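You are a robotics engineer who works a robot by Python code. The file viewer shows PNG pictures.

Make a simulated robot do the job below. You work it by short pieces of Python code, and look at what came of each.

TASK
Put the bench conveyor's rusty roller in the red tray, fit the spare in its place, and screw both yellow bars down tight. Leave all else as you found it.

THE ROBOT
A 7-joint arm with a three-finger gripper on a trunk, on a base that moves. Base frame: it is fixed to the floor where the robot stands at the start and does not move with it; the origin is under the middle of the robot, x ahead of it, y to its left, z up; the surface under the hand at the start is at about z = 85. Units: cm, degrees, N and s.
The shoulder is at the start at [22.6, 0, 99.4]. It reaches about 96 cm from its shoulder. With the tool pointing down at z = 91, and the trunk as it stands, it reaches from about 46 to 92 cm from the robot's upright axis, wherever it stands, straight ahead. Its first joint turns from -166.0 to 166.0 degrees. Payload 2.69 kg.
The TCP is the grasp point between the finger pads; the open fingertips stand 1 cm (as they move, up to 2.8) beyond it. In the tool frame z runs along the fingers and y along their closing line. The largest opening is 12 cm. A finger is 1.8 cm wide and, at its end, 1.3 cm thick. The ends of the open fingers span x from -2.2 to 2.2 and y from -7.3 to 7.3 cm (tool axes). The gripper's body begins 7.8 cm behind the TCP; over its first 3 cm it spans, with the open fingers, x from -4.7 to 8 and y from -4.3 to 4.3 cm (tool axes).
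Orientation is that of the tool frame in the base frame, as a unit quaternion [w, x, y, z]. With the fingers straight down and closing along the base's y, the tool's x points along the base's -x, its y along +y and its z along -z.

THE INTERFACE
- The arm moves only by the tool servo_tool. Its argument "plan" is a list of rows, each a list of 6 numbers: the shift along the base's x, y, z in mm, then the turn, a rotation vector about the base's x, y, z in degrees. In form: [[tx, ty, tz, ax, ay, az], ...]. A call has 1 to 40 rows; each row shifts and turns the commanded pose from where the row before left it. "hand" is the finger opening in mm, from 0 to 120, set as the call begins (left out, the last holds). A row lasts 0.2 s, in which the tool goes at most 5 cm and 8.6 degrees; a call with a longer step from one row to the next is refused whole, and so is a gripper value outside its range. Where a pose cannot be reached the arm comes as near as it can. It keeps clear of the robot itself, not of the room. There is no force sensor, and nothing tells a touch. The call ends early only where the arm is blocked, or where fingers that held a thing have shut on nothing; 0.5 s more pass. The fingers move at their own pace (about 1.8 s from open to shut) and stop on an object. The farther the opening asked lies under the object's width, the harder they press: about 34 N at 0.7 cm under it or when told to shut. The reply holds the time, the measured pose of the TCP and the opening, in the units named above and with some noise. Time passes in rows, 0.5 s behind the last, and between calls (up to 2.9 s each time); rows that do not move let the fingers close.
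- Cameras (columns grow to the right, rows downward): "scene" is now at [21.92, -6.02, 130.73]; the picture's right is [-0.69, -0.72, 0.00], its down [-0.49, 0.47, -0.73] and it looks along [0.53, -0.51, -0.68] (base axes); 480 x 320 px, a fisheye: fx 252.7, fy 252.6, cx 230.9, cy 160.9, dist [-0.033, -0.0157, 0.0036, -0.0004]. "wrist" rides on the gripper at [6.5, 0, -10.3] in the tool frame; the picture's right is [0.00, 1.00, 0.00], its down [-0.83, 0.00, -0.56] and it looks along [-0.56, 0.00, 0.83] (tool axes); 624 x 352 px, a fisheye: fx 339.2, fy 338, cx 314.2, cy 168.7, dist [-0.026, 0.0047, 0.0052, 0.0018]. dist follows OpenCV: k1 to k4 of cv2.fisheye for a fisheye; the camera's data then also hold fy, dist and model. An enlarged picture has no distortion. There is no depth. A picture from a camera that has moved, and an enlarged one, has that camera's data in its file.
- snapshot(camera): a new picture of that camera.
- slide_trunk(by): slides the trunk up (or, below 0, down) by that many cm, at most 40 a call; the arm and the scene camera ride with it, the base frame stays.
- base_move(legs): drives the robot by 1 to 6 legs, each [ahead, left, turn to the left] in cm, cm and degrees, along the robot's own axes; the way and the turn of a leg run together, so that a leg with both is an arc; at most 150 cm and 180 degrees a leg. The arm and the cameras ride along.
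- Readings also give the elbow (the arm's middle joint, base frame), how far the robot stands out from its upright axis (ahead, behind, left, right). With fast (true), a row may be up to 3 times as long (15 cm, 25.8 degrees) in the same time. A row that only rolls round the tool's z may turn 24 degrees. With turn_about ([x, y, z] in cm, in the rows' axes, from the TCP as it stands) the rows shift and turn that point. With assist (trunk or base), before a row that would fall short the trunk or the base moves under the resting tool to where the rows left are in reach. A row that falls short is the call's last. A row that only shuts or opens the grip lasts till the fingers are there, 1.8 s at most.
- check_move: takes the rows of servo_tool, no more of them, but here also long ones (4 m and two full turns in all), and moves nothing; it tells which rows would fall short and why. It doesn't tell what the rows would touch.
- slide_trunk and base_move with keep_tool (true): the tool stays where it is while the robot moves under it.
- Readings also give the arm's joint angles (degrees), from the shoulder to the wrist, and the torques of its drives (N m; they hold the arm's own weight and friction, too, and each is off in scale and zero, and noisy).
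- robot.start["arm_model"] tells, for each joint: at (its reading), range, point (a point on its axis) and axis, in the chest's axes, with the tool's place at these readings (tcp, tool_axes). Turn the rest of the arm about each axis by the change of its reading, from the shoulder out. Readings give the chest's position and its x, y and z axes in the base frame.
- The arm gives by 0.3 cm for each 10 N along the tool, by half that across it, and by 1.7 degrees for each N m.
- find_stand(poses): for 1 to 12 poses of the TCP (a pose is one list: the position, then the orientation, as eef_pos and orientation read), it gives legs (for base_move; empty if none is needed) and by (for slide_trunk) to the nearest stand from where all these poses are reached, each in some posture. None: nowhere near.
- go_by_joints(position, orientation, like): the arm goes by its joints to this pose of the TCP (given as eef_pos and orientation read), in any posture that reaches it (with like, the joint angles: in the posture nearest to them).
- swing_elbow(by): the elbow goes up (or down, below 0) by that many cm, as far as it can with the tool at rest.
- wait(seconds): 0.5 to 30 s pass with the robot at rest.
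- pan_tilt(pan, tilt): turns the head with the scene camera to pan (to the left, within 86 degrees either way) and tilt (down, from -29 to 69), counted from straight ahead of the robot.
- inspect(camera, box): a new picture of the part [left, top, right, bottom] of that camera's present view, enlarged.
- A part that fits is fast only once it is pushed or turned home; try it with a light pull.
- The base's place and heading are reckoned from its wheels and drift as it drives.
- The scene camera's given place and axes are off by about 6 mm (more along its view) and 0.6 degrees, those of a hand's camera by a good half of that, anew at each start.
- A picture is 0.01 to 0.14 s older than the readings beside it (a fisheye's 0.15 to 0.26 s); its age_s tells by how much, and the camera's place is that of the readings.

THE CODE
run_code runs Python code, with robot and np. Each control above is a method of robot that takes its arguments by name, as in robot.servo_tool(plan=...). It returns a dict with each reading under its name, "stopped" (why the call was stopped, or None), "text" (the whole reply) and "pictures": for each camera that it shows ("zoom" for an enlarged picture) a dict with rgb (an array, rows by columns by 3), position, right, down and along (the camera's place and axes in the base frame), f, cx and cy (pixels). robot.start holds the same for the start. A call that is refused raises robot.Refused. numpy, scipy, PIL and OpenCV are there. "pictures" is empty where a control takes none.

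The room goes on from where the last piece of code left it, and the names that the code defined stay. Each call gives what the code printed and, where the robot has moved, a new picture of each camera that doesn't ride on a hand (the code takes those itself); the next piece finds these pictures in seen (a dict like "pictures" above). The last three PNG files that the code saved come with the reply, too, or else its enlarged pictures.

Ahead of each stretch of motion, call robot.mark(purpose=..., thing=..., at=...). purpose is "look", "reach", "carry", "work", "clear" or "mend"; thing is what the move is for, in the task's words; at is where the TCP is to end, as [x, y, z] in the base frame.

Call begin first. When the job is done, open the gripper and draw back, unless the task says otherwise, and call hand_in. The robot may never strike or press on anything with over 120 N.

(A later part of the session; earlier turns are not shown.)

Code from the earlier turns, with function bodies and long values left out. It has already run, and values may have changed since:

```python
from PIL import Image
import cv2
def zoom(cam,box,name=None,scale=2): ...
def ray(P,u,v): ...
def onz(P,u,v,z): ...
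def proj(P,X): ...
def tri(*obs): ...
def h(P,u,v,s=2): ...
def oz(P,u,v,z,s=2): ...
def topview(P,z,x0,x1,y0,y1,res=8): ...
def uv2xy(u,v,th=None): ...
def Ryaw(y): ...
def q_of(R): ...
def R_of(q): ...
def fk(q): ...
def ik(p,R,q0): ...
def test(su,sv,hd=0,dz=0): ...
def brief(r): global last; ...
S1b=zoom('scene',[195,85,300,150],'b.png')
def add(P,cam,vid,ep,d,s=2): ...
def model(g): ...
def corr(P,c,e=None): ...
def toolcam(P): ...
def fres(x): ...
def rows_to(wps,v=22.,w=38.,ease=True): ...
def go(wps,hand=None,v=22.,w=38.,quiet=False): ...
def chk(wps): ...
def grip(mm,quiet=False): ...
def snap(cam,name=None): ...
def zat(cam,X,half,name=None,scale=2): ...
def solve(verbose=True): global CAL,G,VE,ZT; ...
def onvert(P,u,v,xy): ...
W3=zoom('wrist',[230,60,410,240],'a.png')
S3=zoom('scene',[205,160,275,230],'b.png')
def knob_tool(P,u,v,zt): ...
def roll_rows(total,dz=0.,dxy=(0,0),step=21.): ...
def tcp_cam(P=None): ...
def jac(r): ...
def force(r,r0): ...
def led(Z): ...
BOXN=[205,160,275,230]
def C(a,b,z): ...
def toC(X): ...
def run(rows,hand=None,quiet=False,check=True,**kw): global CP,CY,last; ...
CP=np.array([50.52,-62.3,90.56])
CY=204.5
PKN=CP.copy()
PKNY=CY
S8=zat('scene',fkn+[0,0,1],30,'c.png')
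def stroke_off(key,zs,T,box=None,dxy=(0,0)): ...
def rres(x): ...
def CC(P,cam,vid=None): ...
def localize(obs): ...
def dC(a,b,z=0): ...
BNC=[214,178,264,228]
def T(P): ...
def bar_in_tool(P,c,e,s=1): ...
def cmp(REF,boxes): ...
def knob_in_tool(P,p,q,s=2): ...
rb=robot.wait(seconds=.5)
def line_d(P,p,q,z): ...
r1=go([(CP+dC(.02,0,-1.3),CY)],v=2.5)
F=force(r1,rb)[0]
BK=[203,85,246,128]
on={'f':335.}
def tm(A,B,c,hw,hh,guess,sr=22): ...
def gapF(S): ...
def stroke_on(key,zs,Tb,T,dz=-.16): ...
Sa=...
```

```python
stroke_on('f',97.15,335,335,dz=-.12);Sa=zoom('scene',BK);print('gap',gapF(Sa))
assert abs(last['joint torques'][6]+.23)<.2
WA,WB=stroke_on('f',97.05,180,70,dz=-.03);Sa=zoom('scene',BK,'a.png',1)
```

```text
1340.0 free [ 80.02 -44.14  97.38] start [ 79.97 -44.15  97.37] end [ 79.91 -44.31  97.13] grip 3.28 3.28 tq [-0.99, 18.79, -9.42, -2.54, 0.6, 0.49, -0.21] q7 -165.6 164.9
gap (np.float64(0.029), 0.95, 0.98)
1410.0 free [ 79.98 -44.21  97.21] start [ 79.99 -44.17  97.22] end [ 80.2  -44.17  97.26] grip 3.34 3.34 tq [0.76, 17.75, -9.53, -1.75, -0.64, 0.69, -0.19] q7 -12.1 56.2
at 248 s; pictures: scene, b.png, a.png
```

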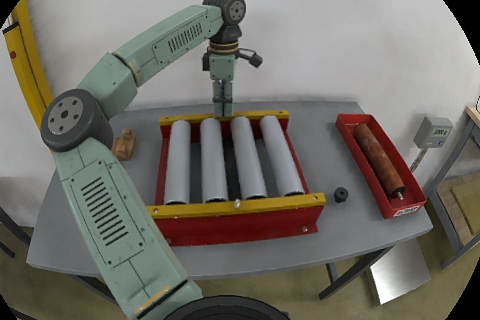

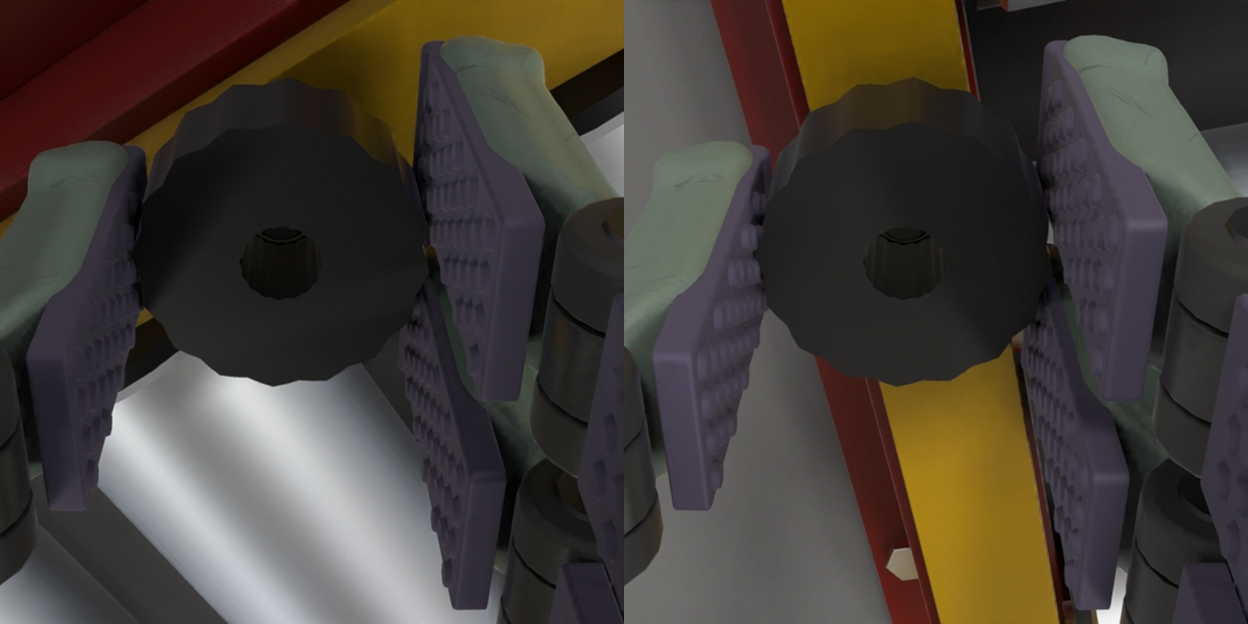

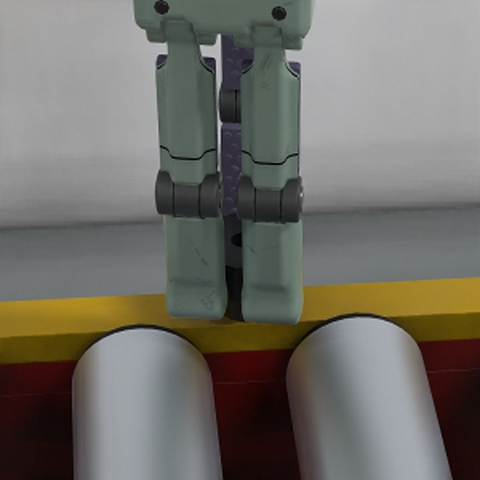

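```python
ims=[WB['rgb'][60:420,110:460]]
for i in range(4):
    r=run([[0,0,0,0,0,-5.]]*3,quiet=True);on['f']+=15
    print(on['f'],r['joint torques'],'yaw err',round((tcp_cam()[1]-CY+180)%360-180,2),r['grip_width'])
    ims.append(zoom('wrist',[230,60,410,240])['rgb'][60:420,110:460])
    if abs(r['joint torques'][6]+.23)>.25: break
Image.fromarray(np.hstack(ims)).save('a.png')
```

```text
1425.0 [1.06, 17.32, -8.9, -1.25, -0.67, 0.62, -0.2] yaw err 0.04 3.34
1440.0 [0.21, 18.08, -9.54, -1.44, -0.42, 0.73, -0.14] yaw err 0.34 3.34
1455.0 [0.42, 18.51, -9.5, -1.43, -0.52, 0.55, -0.01] yaw err 0.81 3.27
1470.0 [-1.41, 18.1, -9.72, -1.82, 0.3, 0.15, 0.26] yaw err 1.15 3.27
at 252 s; pictures: scene, a.png
```

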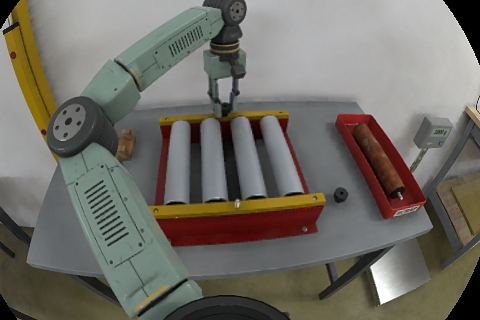

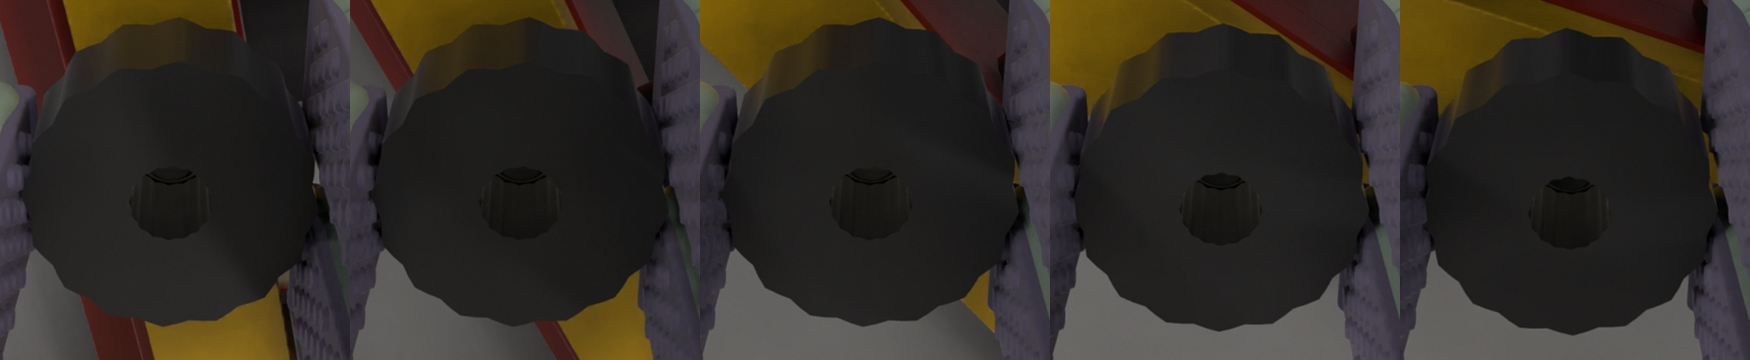

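```python
ims=ims[-1:];prev=.49
for i in range(3):
    r=run([[0,0,0,0,0,-4.]]*3,quiet=True);on['f']+=12;tq=r['joint torques'][6]+.23
    print(on['f'],r['joint torques'],'yaw err',round((tcp_cam()[1]-CY+180)%360-180,2),r['grip_width'])
    ims.append(zoom('wrist',[230,60,410,240])['rgb'][60:420,110:460])
    if tq>.85 or tq<prev+.06: break
    prev=tq
Image.fromarray(np.hstack(ims)).save('a.png');Sa=zoom('scene',BK,'b.png');print(gapF(Sa))
```

```text
1482.0 [-0.28, 19.32, -8.92, -2.95, 0.99, 0.14, 0.25] yaw err 1.43 3.31
(np.float64(-0.005), 0.97, 0.96)
at 253 s; pictures: scene, a.png, b.png
```

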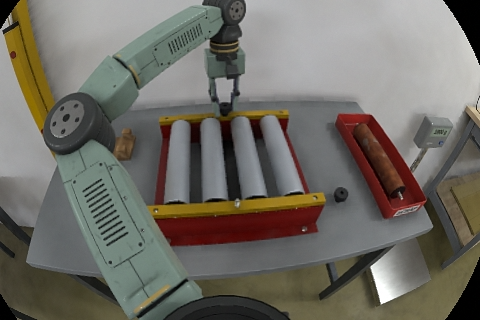

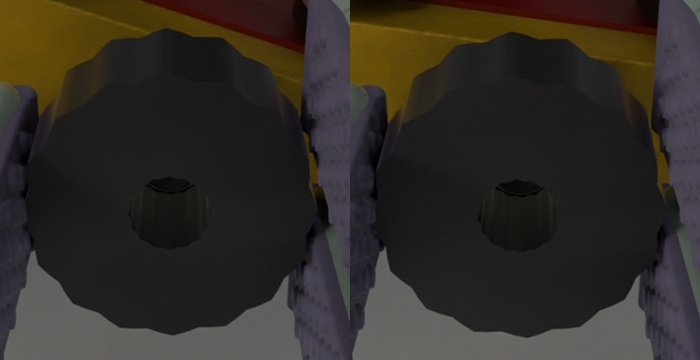

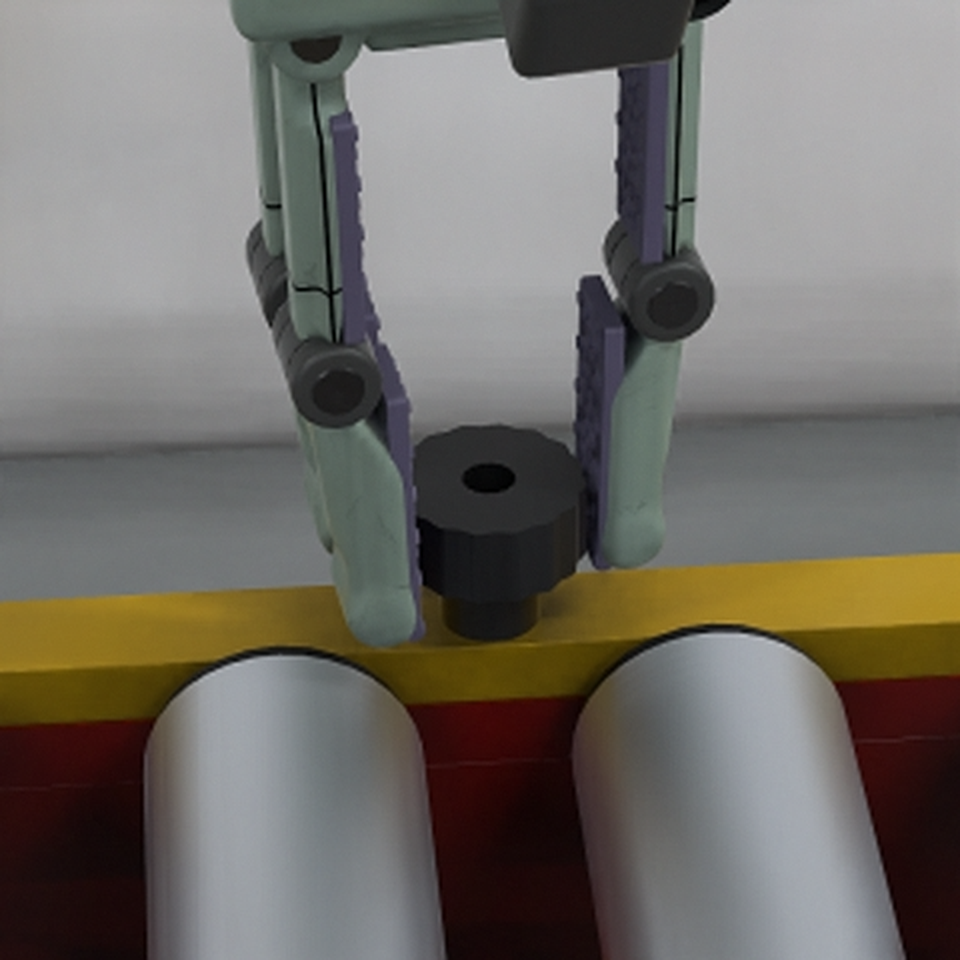

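```python
ims=ims[-1:]
for i in range(2):
    r=run([[0,0,0,0,0,-3.]]*3,quiet=True);on['f']+=9;tq=r['joint torques'][6]+.23
    print(on['f'],r['joint torques'],'yaw err',round((tcp_cam()[1]-CY+180)%360-180,2),r['grip_width'])
    ims.append(zoom('wrist',[230,60,410,240])['rgb'][60:420,110:460])
    if tq>.85: break
Image.fromarray(np.hstack(ims)).save('a.png');Sb=zoom('scene',BK);print(gapF(Sb))
Image.fromarray(np.hstack([Sa['rgb'][180:340,170:330],Sb['rgb'][180:340,170:330]])).resize((1280,640),Image.LANCZOS).save('b.png')
```

```text
1491.0 [-1.42, 18.34, -9.13, -2.31, 0.68, 0.65, 0.04] yaw err 0.89 3.26
1500.0 [-0.98, 18.92, -9.47, -2.39, 0.89, 0.44, 0.14] yaw err 0.97 3.26
(np.float64(-0.008), 0.97, 0.96)
at 255 s; pictures: scene, a.png, b.png
```

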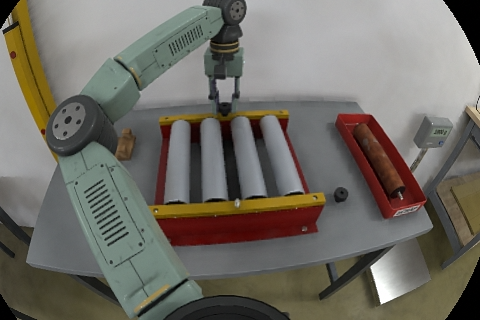

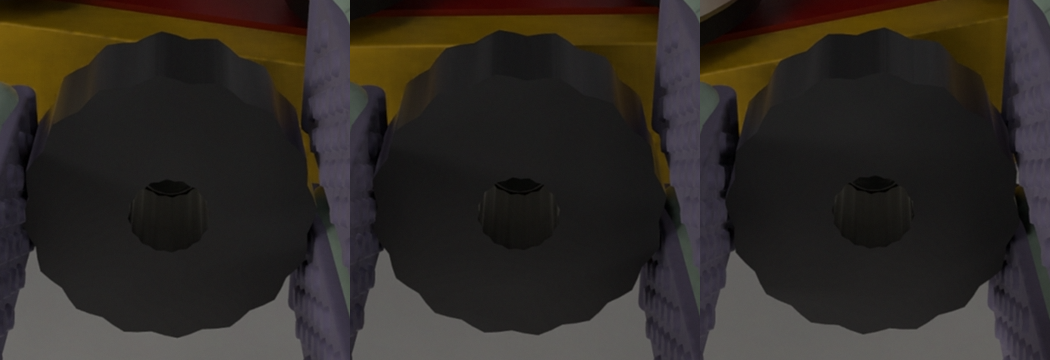

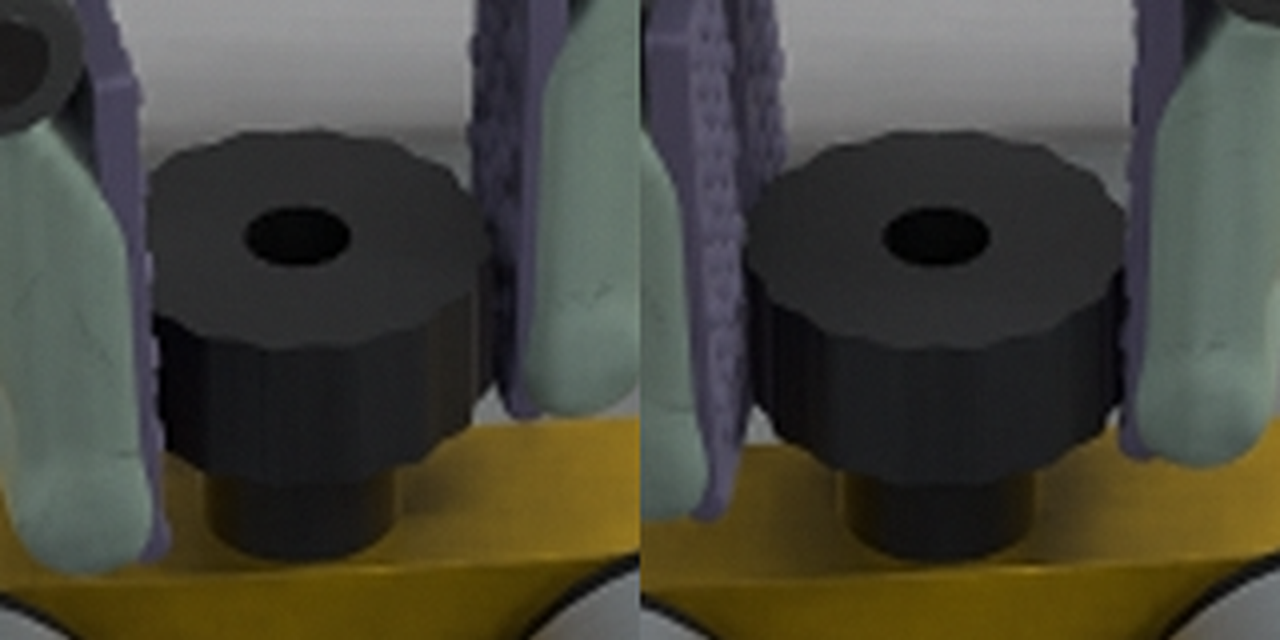

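```python
robot.mark(purpose='clear',thing="far yellow bar's knob",at=[CP[0],CP[1],100.5])
r=grip(50,quiet=True)
KN=PKN+Ryaw(PKNY).apply([.2,0,0])+[.05,.08,0];KN[2]=88.95
robot.mark(purpose='reach',thing="near yellow bar's knob",at=KN.tolist())
rows=rows_to([(np.r_[CP[:2],100.3],CY+12),(C(11.5,-3,101.3),CY+28),(C(-8,-22.5,100),92),(np.r_[KN[:2],96.5],103),(np.r_[KN[:2],91.7],114.5)],v=18,w=42)+[[0,0,-2,0,0,0],[0.]*6]
r=run(rows)
W31=zoom('wrist',[230,60,410,240],'a.png');S31=zoom('scene',[195,85,300,150]);Image.fromarray(np.hstack([S1b['rgb'],S31['rgb']])).resize((1440,720),Image.LANCZOS).save('c.png')
```

```text
t 259.8 pos [50.65, -61.99, 91.57] yaw/tilts [114.65   0.12  -0.19] grip 5.01 stopped None
   q [-18.2, 110.4, 78.0, 114.7, 66.5, 91.5, -48.3] tq [0.69, 13.2, -9.23, -3.57, 0.1, -0.14, -0.24] elbow [62.37, -27.68, 112.58] chest [18.84, -23.84, 99.33] base [6.94, -20.78, -14.4]
   cmd [ 50.75 -62.14  91.5 ] 114.5 err [-0.1   0.15  0.07] cam-tcp [ 50.53 -61.93  91.64] 114.82 [-0.19 -0.31]
at 260 s; pictures: scene, a.png, c.png
```

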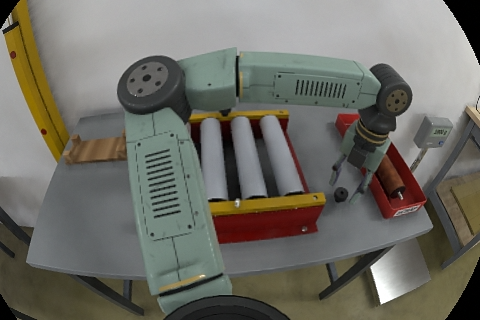

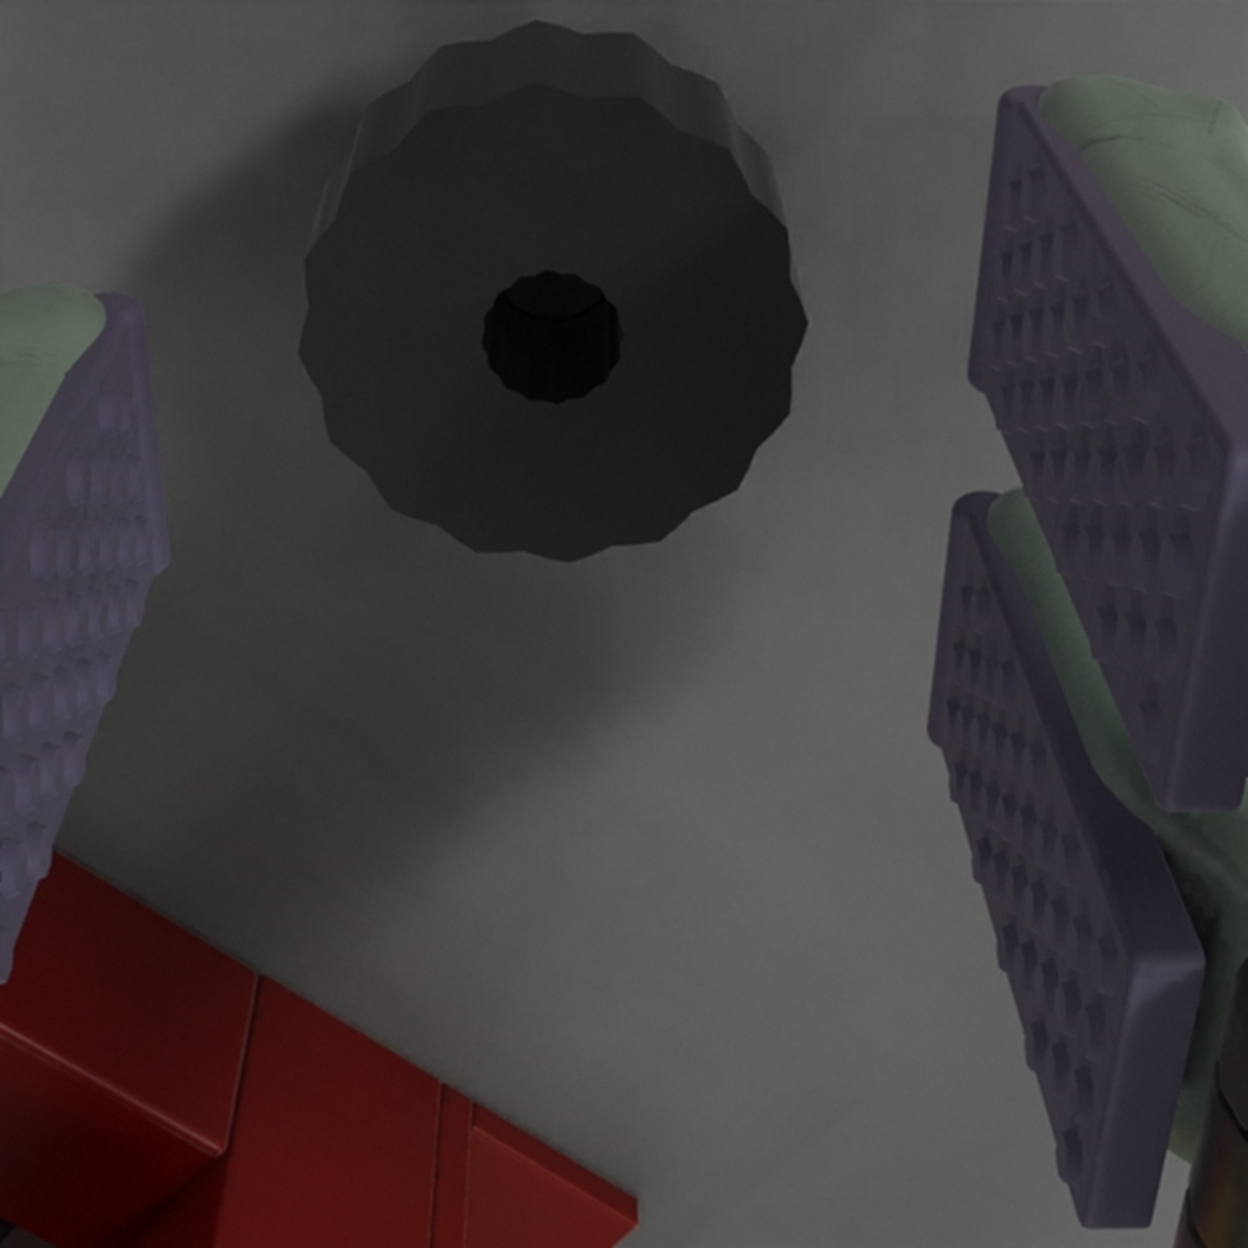

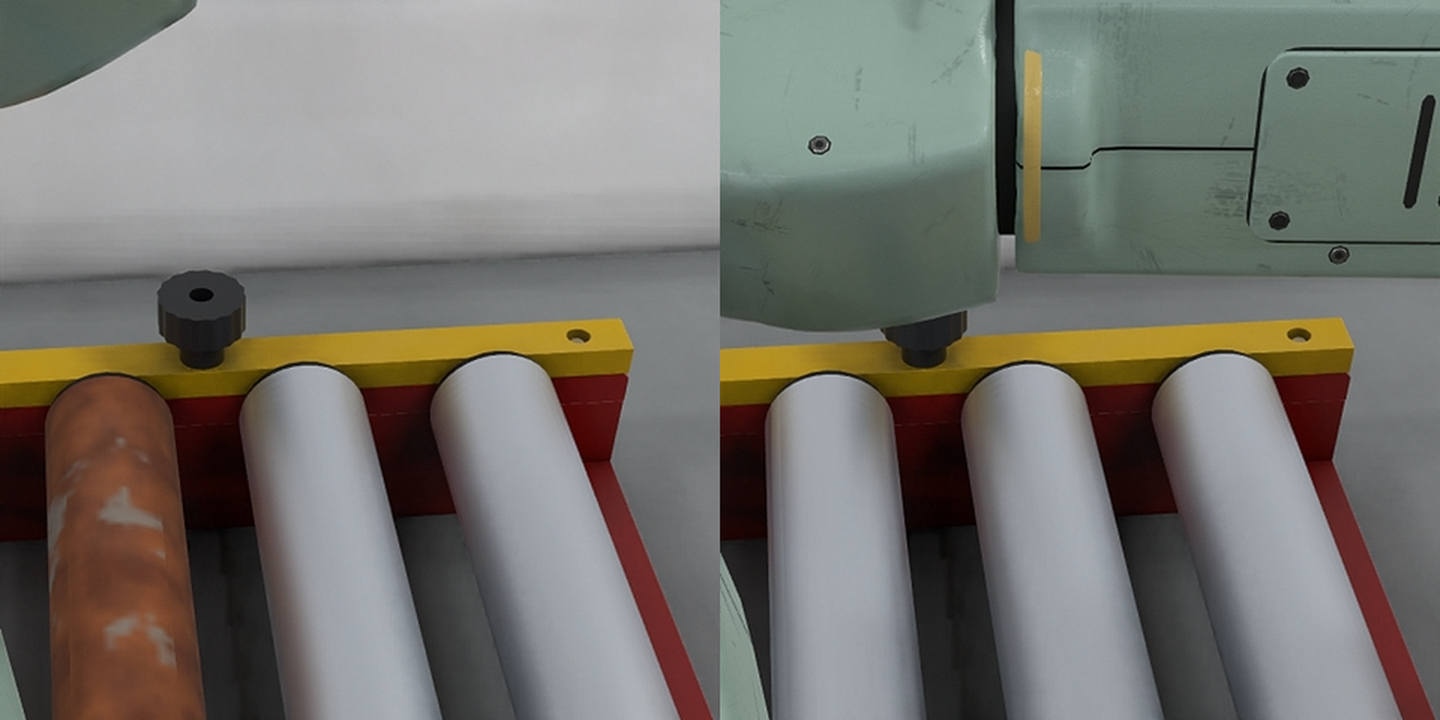

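```python
k=knob_in_tool(W31,(298,353),(808,321));print(k)
d=Ryaw(CY).apply(k-[0,0,1.2]);print(d)
tg=CP+d;tg[2]=np.clip(tg[2],88.8,89.0)
ra=go([(tg,CY)],v=8,quiet=True)
r=grip(24)
assert abs(r['grip_width']-3.32)<.15
W32=zoom('wrist',[230,60,410,240],'a.png')
NS=np.array([53.45,-37.25,99.3])
robot.mark(purpose='carry',thing="near yellow bar's knob",at=[53.45,-37.25,97.5])
rows=rows_to([(np.r_[CP[:2],97.5],140),(C(-10.5,-22,101),158),(C(-13.4,-1.5,101.3),240),(NS+[0,0,1.2],247),(NS+[0,0,.3],250)],v=15,w=42)+[[0,0,-2,0,0,0],[0,0,-1,0,0,0],[0.]*6]
rb=run(rows)
W33=zoom('wrist',[230,0,410,180],'b.png');S33=zoom('scene',BNC,'c.png')
```

```text
[ 0.22 -0.09  3.77]
[ 0.17312903 -0.16286909 -2.57      ]
t 261.9 pos [50.83, -62.1, 89.07] yaw/tilts [114.5    0.22  -0.13] grip 3.34 stopped None
   q [-18.0, 108.9, 80.9, 115.9, 69.1, 89.4, -48.5] tq [0.15, 13.85, -9.41, -3.43, 0.05, -0.09, -0.24] elbow [62.55, -27.66, 111.45] chest [18.84, -23.84, 99.33] base [6.94, -20.78, -14.4]
   cmd [ 50.93 -62.3   88.93] 114.5 err [-0.1   0.2   0.14] cam-tcp [ 50.93 -62.13  89.06] 114.85 [-0.05 -0.18]
t 266.4 pos [53.47, -37.04, 99.37] yaw/tilts [-110.11   -0.09    0.07] grip 3.34 stopped None
   q [-71.3, 116.4, 54.4, 131.8, 47.1, 95.3, -155.7] tq [0.52, 9.06, -6.71, -6.23, 0.17, -0.08, -0.22] elbow [48.32, -1.81, 117.05] chest [18.84, -23.85, 99.37] base [6.94, -20.78, -14.4]
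   cmd [ 53.45 -37.25  99.3 ] 250.0 err [0.02 0.21 0.07] cam-tcp [ 53.52 -37.03  99.37] -109.9 [0.08 0.  ]
at 266 s; pictures: scene, a.png, b.png, c.png
```

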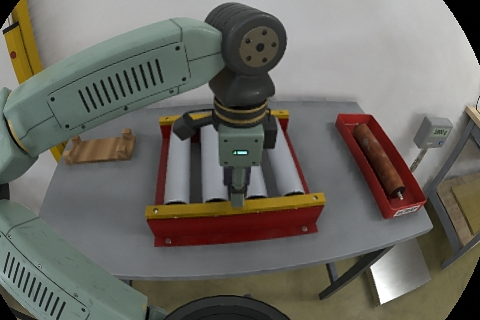

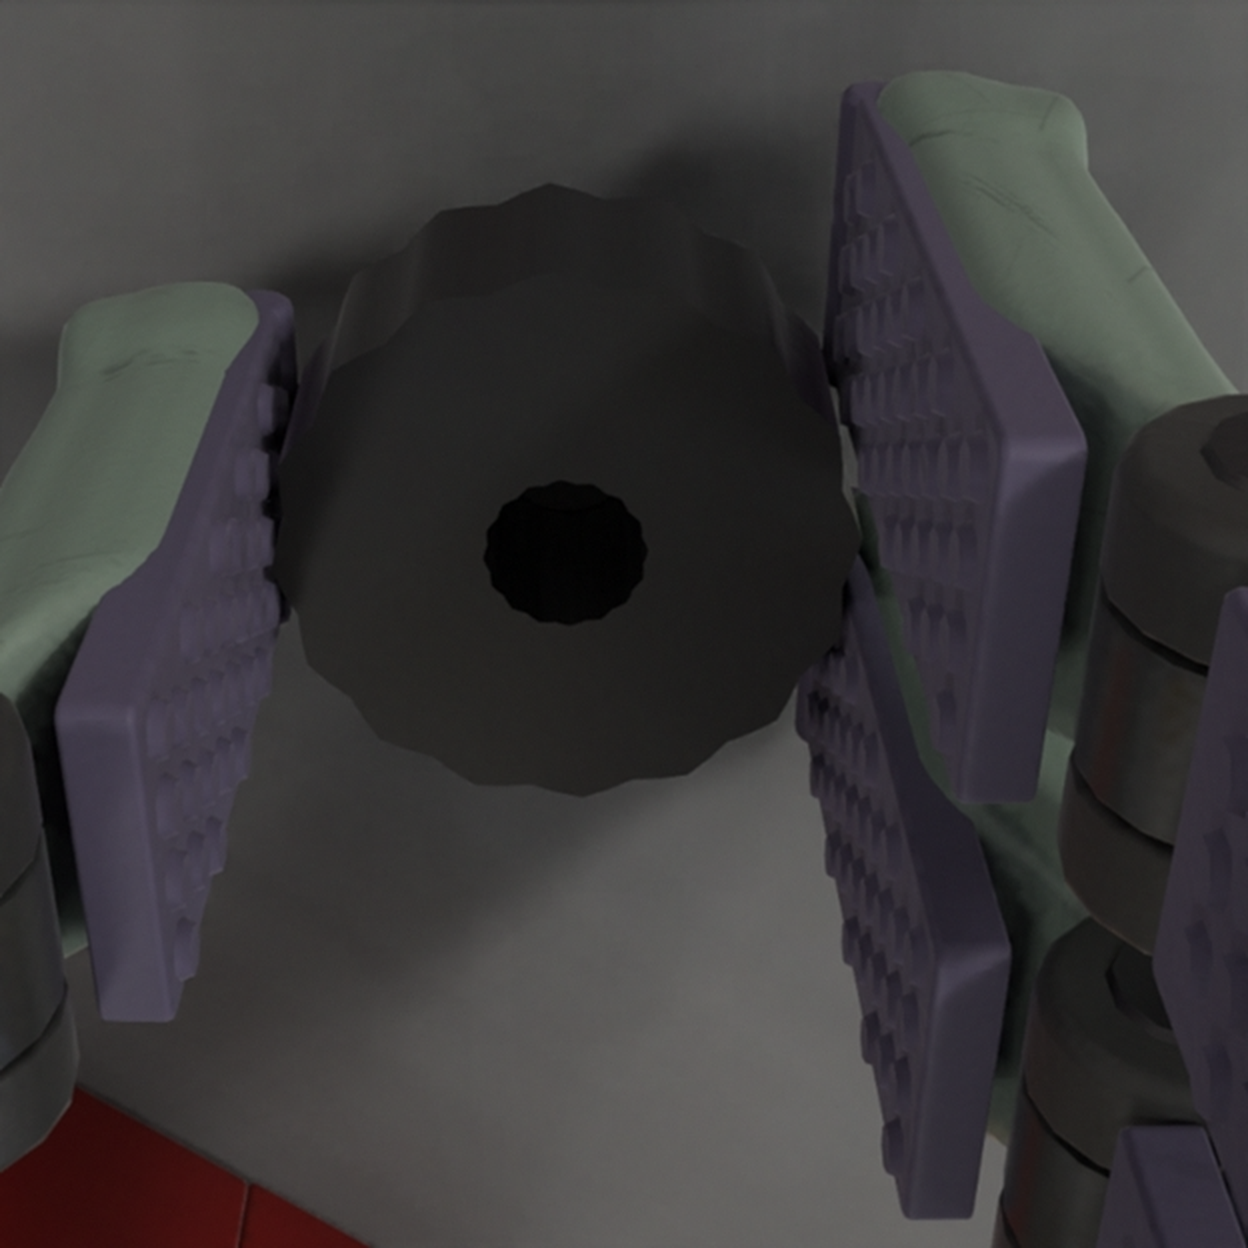

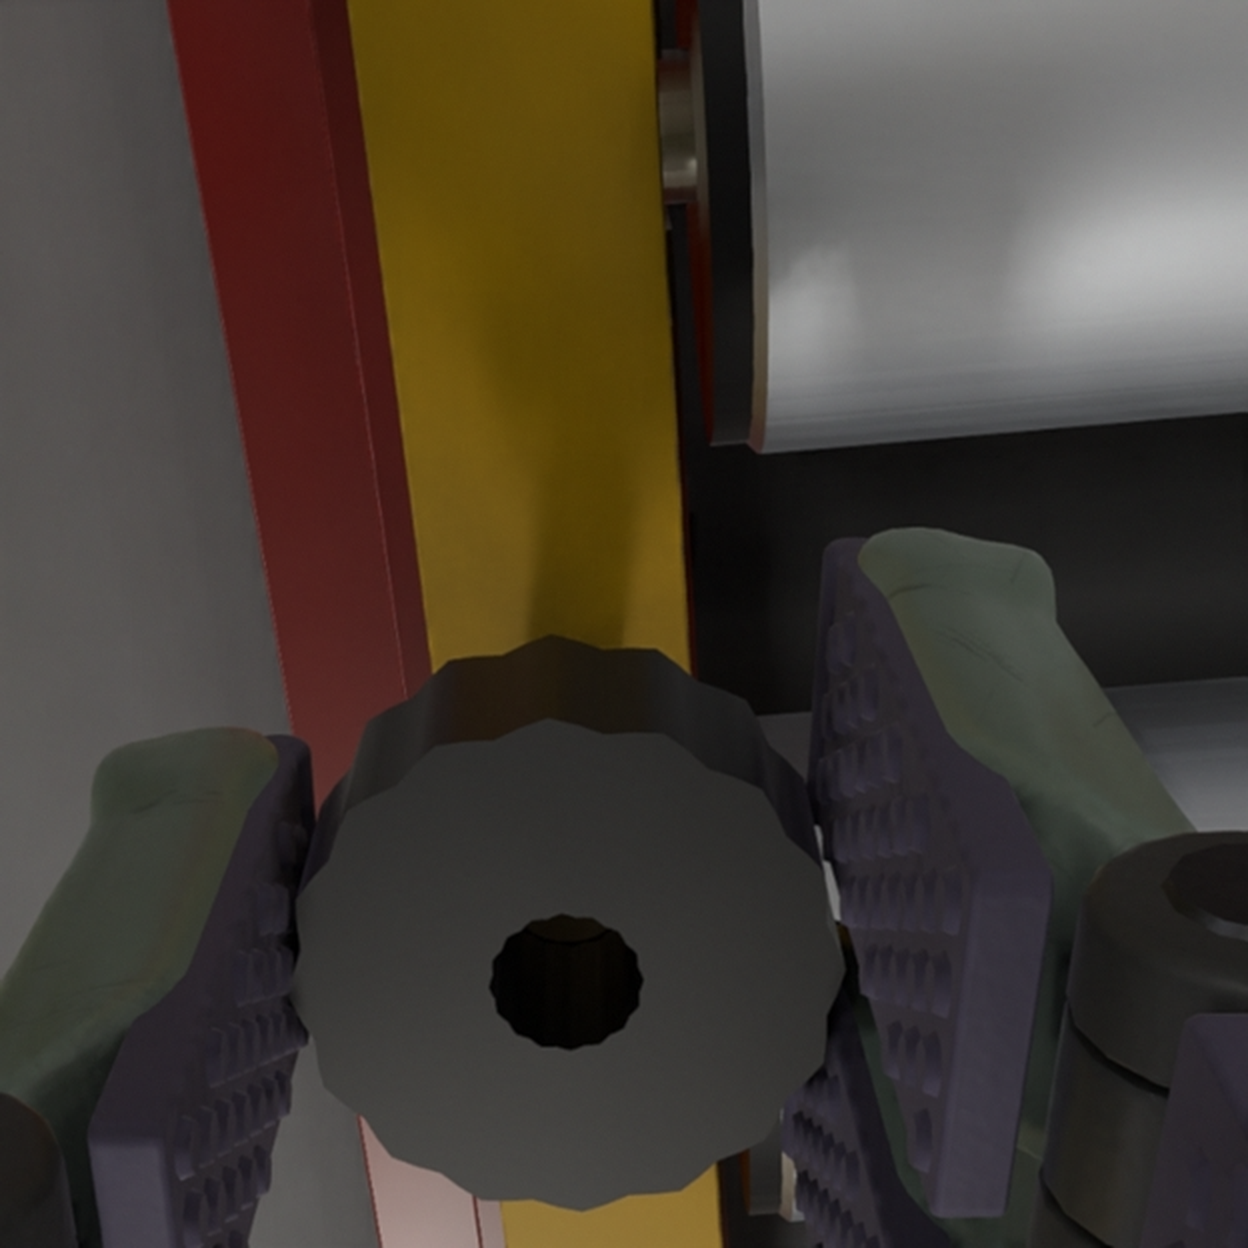

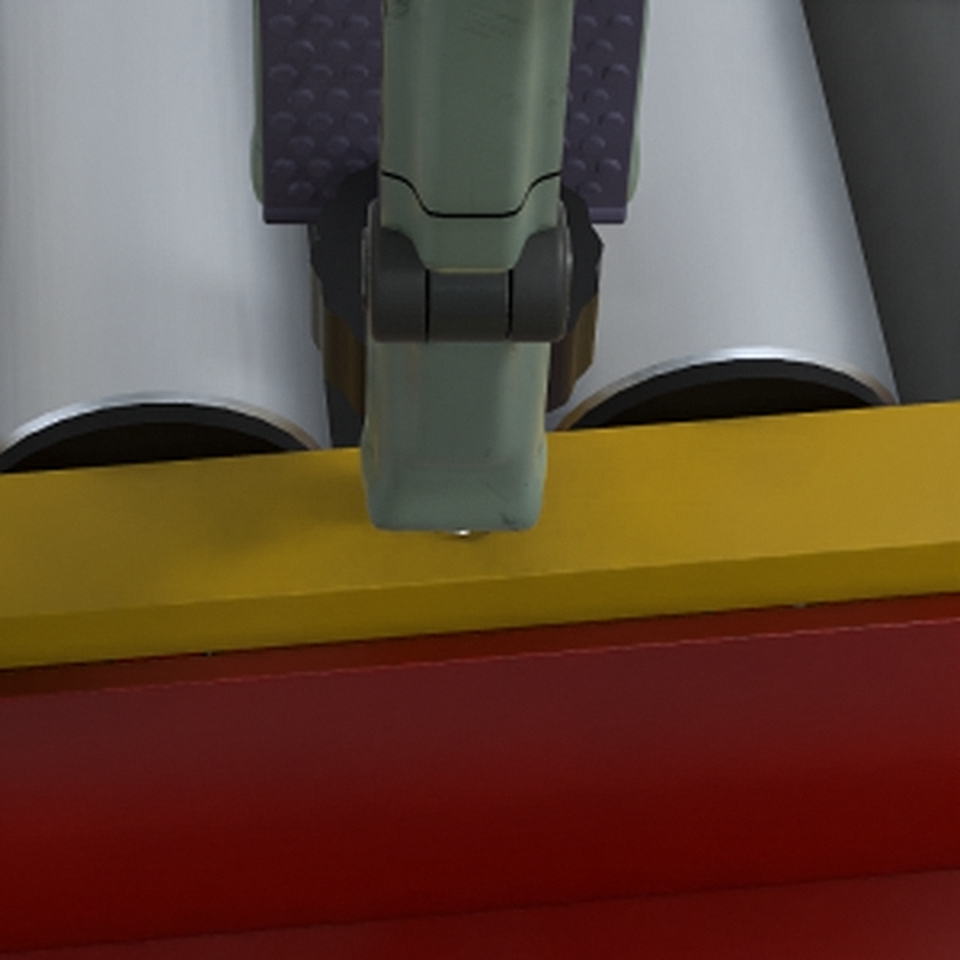

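```python
k=knob_in_tool(W33,(290,995),(845,966));print('knob',k)
zt=99.37
d1,n=line_d(W33,(347,3),(432,670),zt-93.18);d2,_=line_d(W33,(653,3),(690,670),zt-93.18);print('bar',d1,d2,(d1+d2)/2,abs(d1-d2),n)
print('rail',line_d(W33,(311,3),(406,690),zt-91.98)[0]+1.47)
QS=CC(S33,'s');zk=zt-k[2]
a=(onz(*h(QS,310,262),zk)+onz(*h(QS,605,243),zk))/2;print('scene knob',toC(a),'stud base front',toC(onz(*h(QS,463,537),93.18)))
Q=T(W33)
for p,sg in(((900,441),1),((790,713),-1)):
    o,d=ray(*h(Q,*p));ax=np.r_[n,0];m=np.cross(d,ax);m/=np.linalg.norm(m);m*=np.sign(m[0])
    bd=np.array([n[1],-n[0],0]);c0=np.r_[k[:2],zt-91.25]
    print('roller b rel knob',(sg*2.49-(c0-o)@m)/(bd@m))
```

```text
knob [-0.02  0.01  1.24]
bar -1.0932006970092838 0.9748106582606678 -0.05919501937430799 2.0680113552699515 [0.08371544 0.9964897 ]
rail 0.002215597302986483
scene knob [-13.55   0.05  98.13] stud base front [-14.19  -0.07  93.18]
roller b rel knob 3.7832623338808524
roller b rel knob -3.8113565623220422
at 266 s; pictures: none, as the robot has not moved
```

```python
r1=go([(CP+dC(-.02,-.06,-.3),CY),(CP+dC(-.02,-.06,-1.2),CY)],v=2.5);F=force(r1,rb)[0];print(F)
assert r1['eef_pos'][2]-CP[2]<.4 and F[2]>-7
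r2=go([(np.r_[CP[:2],97.42],CY)],v=2.5);print(force(r2,rb))
assert r2['eef_pos'][2]<97.95
robot.mark(purpose='work',thing="near yellow bar's knob",at=[53.4,-37.3,97.1])
r=run([[0,0,0,0,0,-3.]]+roll_rows(-332,dz=-.1));on['n']=335.
Sa=zoom('scene',BOXN);Wa_=zoom('wrist',[230,60,410,240])
Image.fromarray(np.hstack([S3['rgb'],Sa['rgb']])).resize((1920,960),Image.LANCZOS).save('a.png')
Image.fromarray(np.hstack([W3['rgb'],Wa_['rgb']])).save('b.png')
```

```text
t 267.7 pos [53.36, -37.15, 98.29] yaw/tilts [-110.11    0.     -0.  ] grip 3.34 stopped None
   q [-71.4, 115.9, 55.7, 133.2, 48.2, 93.9, -156.0] tq [0.37, 9.85, -6.53, -5.88, 0.1, 0.18, -0.26] elbow [48.39, -1.46, 117.09] chest [18.84, -23.84, 99.37] base [6.94, -20.78, -14.4]
   cmd [ 53.42 -37.3   98.1 ] 250.0 err [-0.06  0.15  0.19] cam-tcp [ 53.28 -37.1   98.26] -109.89 [0.02 0.06]
[-0.7  1.2  0. ]
t 268.7 pos [53.35, -37.11, 97.61] yaw/tilts [-110.11   -0.16   -0.03] grip 3.34 stopped None
   q [-71.3, 115.8, 56.5, 133.9, 48.8, 93.2, -156.2] tq [-0.21, 8.52, -5.97, -4.48, -0.03, 0.13, -0.25] elbow [48.5, -1.62, 117.11] chest [18.85, -23.85, 99.38] base [6.94, -20.78, -14.4]
   cmd [ 53.42 -37.3   97.42] 250.0 err [-0.07  0.19  0.19] cam-tcp [ 53.36 -37.18  97.74] -109.85 [-0.   -0.03]
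(array([-1.7,  2.2, -3.6]), array([-0.38, -0.39, -0.33,  0.26,  0.16, -0.32, -0.03]))
t 272.9 pos [53.29, -37.1, 97.53] yaw/tilts [-84.89  -0.01  -0.32] grip 3.34 stopped None
   q [-60.7, 101.1, 52.4, 134.2, 54.6, 106.9, 167.5] tq [-1.25, 11.31, -5.89, -3.25, -0.31, 1.62, -0.19] elbow [54.71, -2.97, 108.66] chest [18.84, -23.88, 99.39] base [6.95, -20.78, -14.4]
   cmd [ 53.42 -37.3   97.32] -85.0 err [-0.13  0.2   0.21] cam-tcp [ 53.21 -37.06  97.63] -84.68 [ 0.14 -0.36]
at 273 s; pictures: scene, a.png, b.png
```

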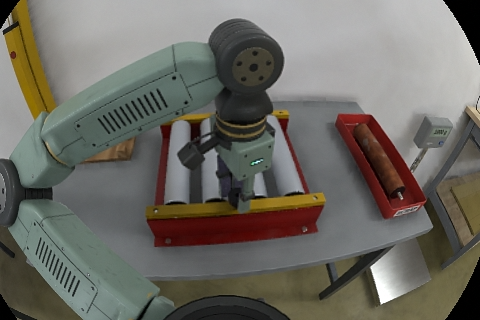

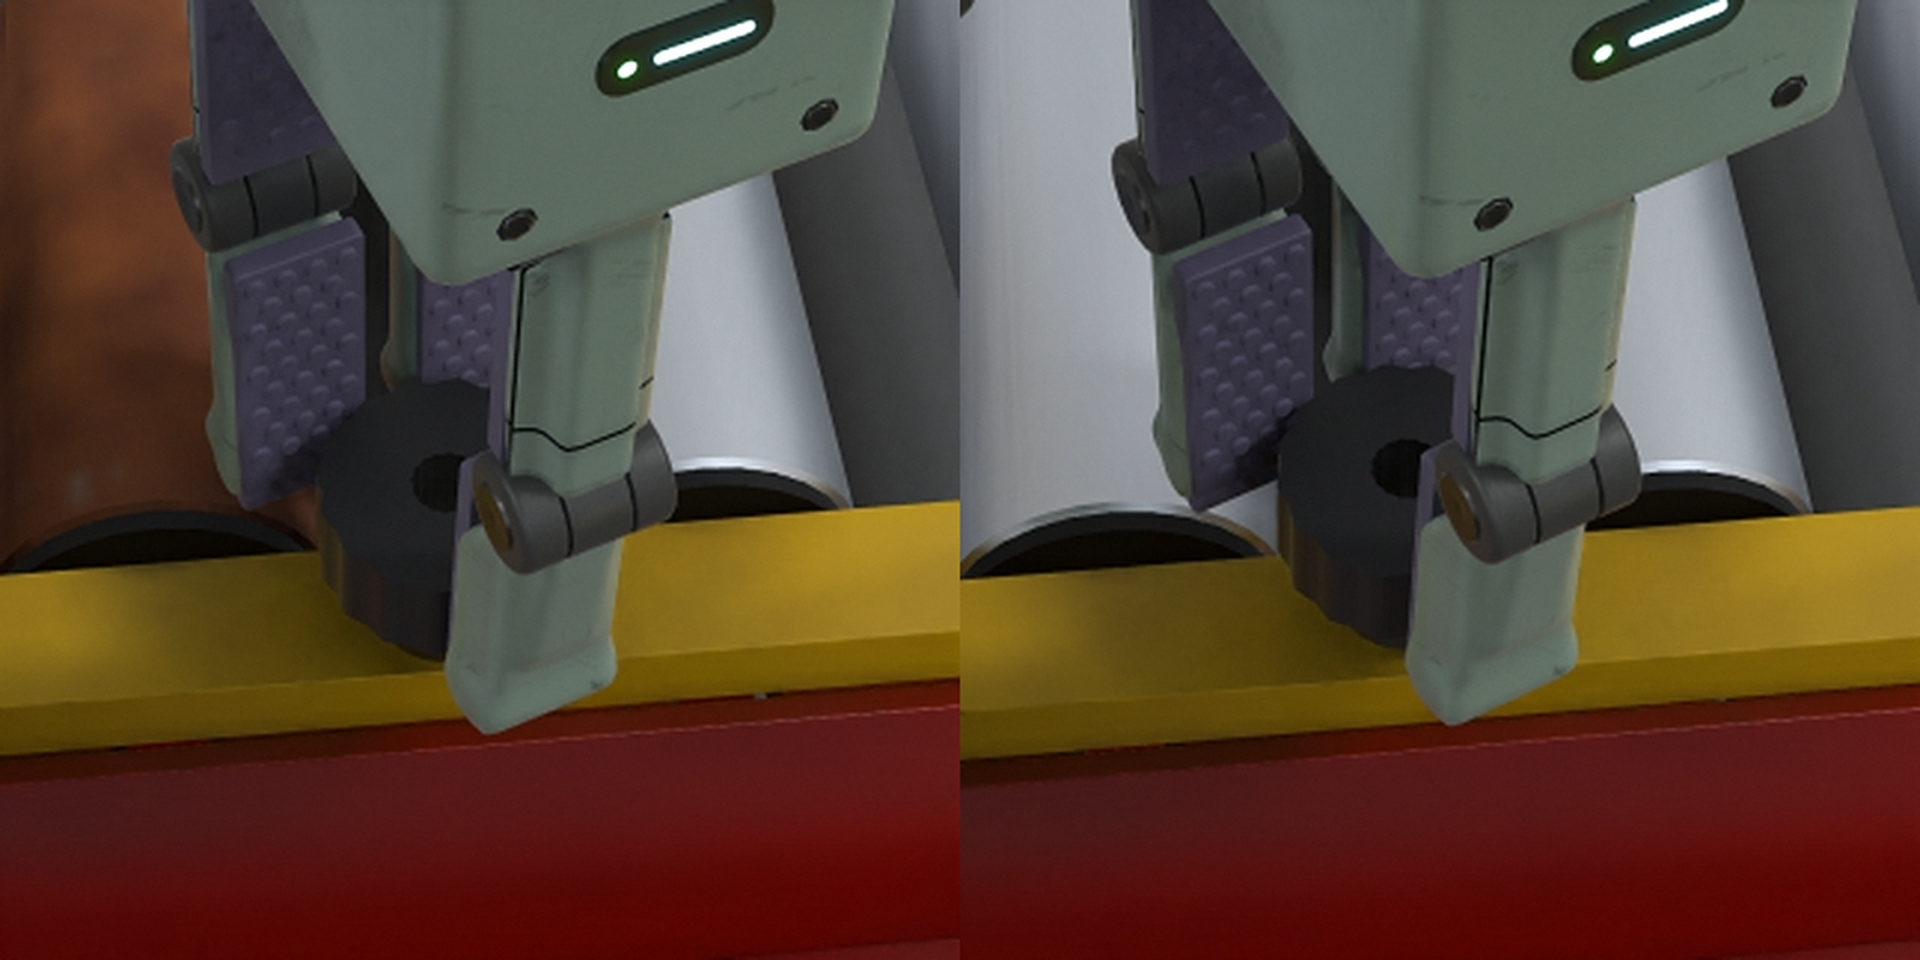

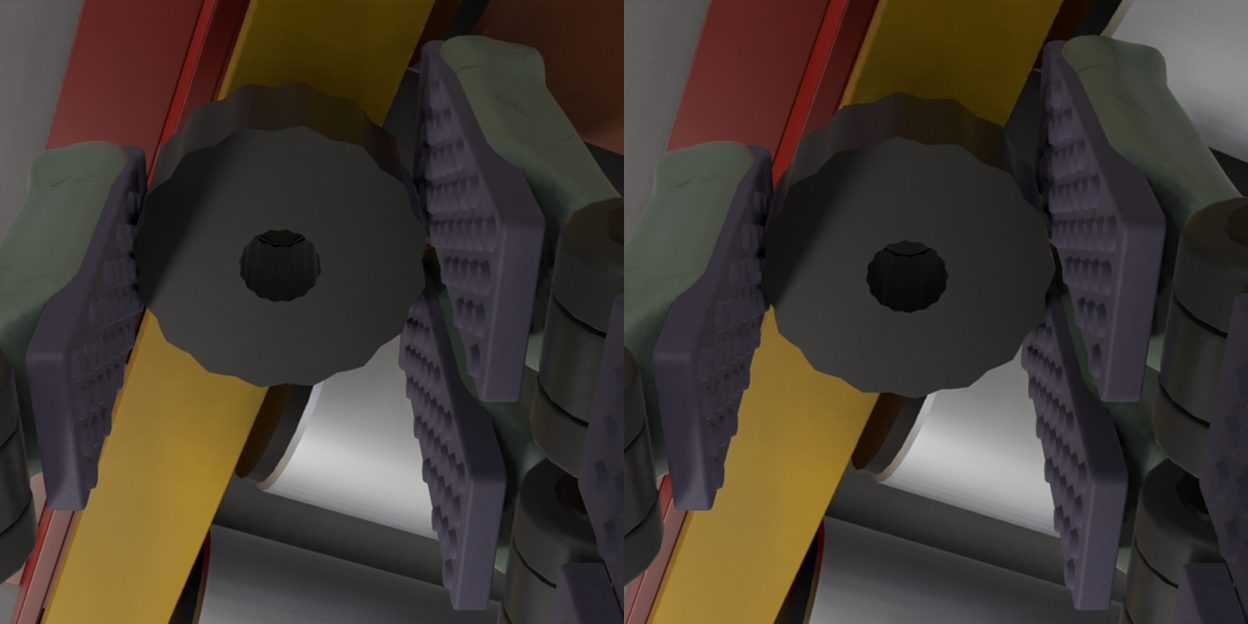

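```python
rfree=dict(last);rfree['joint torques']=[0.2,11.5,-6.9,-4.9,0.1,0,-.24];print(force(last,rfree))
def gapN(S):
    a,s1=tm(S3,S,(213,240),12,19,(213,238),10);b,s2=tm(S3,S,(380,238),38,12,(380,238),8);return round(-(a-b)[1]/24.,3),round(s1,2),round(s2,2)
print(gapN(Sa))
def stroke_on(key,zs,Tb,T,dz=-.14,dxy=(0,0)):
    r1=run([[0.]*6]+roll_rows(Tb,dz=zs-CP[2],dxy=dxy),hand=46,quiet=True);f=tcp_cam()[0]
    r2=grip(24,quiet=True);a=tcp_cam()[0];W_a=zoom('wrist',[230,60,410,240])
    r3=run(roll_rows(-T,dz=dz),quiet=True);b=tcp_cam()[0];on[key]+=T;W_b=zoom('wrist',[230,60,410,240])
    Image.fromarray(np.hstack([W_a['rgb'],W_b['rgb']])).save('b.png')
    print(on[key],'free',f.round(2),'start',a.round(2),'end',b.round(2),'grip',r2['grip_width'],r3['grip_width'],'tq',r3['joint torques'],'q7',r2['joint angles'][6],r3['joint angles'][6]);return W_a,W_b
for i,zs in enumerate((97.45,97.33,97.22)):
    stroke_on('n',zs,335,335,dxy=(.03,0) if i==0 else (0,0));Sa=zoom('scene',BOXN,'a.png',1);print('gap',gapN(Sa))
    if abs(last['joint torques'][6]+.23)>.2: break
```

```text
(array([-1.8,  6.9, -2.9]), array([ 0.06,  0.02, -0.13,  0.17,  0.2 ,  0.06,  0.05]))
(np.float64(0.358), 0.97, 0.99)
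670.0 free [ 53.41 -37.05  97.47] start [ 53.47 -37.01  97.45] end [ 53.27 -37.18  97.4 ] grip 3.35 3.34 tq [-0.81, 11.5, -7.87, -5.96, 1.03, 0.47, -0.19] q7 -154.9 166.8
gap (np.float64(0.257), 0.92, 1.0)
1005.0 free [ 53.38 -37.03  97.45] start [ 53.41 -37.05  97.45] end [ 53.3  -37.03  97.43] grip 3.33 3.33 tq [-0.08, 11.29, -6.41, -4.0, 0.17, 0.64, -0.21] q7 -156.1 166.1
gap (np.float64(0.158), 0.83, 0.99)
1340.0 free [ 53.4  -37.14  97.33] start [ 53.27 -37.07  97.33] end [ 53.27 -36.98  97.21] grip 3.3 3.3 tq [0.51, 10.89, -6.16, -4.35, 0.04, 0.13, -0.18] q7 -155.1 166.5
gap (np.float64(0.042), 0.9, 0.99)
at 301 s; pictures: scene, b.png, a.png
```

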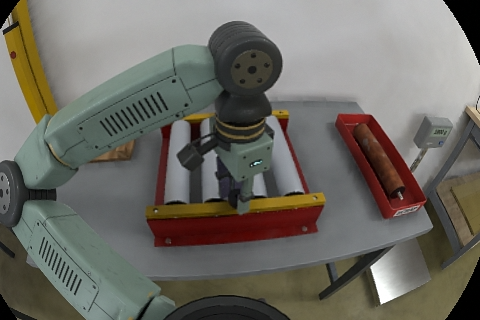

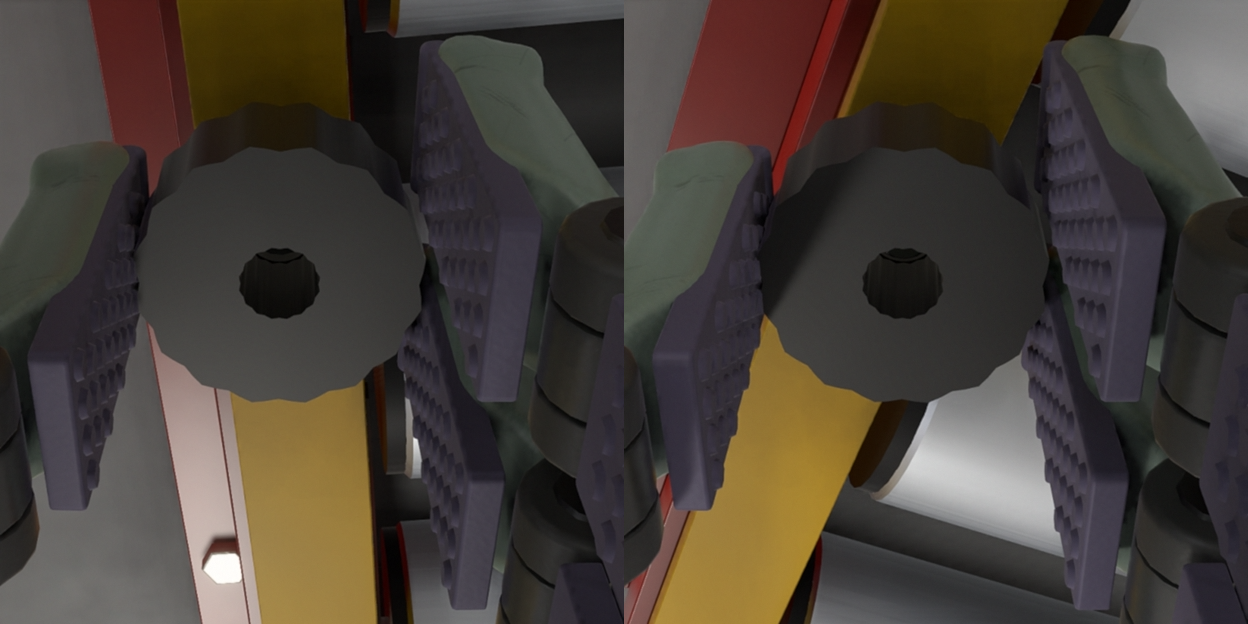

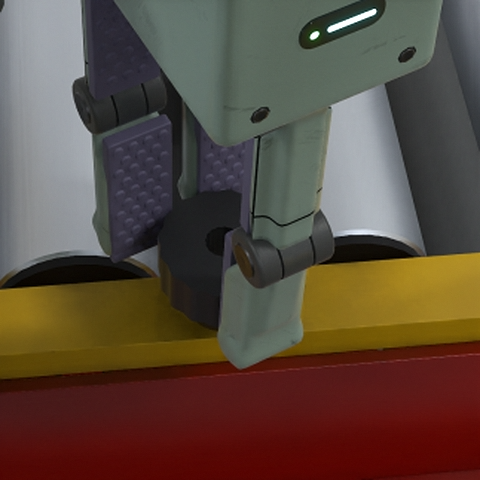

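```python
WA,WB=stroke_on('n',97.1,200,105,dz=-.04)
ims=[WB['rgb'][60:420,110:460]]
for n_ in(5,4):
    r=run([[0,0,0,0,0,-5.]]*n_,quiet=True);on['n']+=5*n_;tq=r['joint torques'][6]+.23
    print(on['n'],r['joint torques'],'yaw err',round((tcp_cam()[1]-CY+180)%360-180,2),r['grip_width'])
    ims.append(zoom('wrist',[230,60,410,240])['rgb'][60:420,110:460])
    if tq>.85: break
Image.fromarray(np.hstack(ims)).save('a.png')
```

```text
1445.0 free [ 53.32 -37.05  97.32] start [ 53.38 -36.96  97.27] end [ 53.58 -37.34  97.2 ] grip 3.35 3.35 tq [-0.33, 10.7, -7.34, -3.46, -1.58, 1.49, -0.08] q7 -23.8 76.6
1470.0 [-0.74, 10.58, -6.75, -4.13, -0.63, 1.71, 0.19] yaw err 0.81 3.35
1490.0 [-0.42, 11.11, -8.32, -6.81, 1.15, 1.26, 0.35] yaw err 0.95 3.28
at 310 s; pictures: scene, b.png, a.png
```

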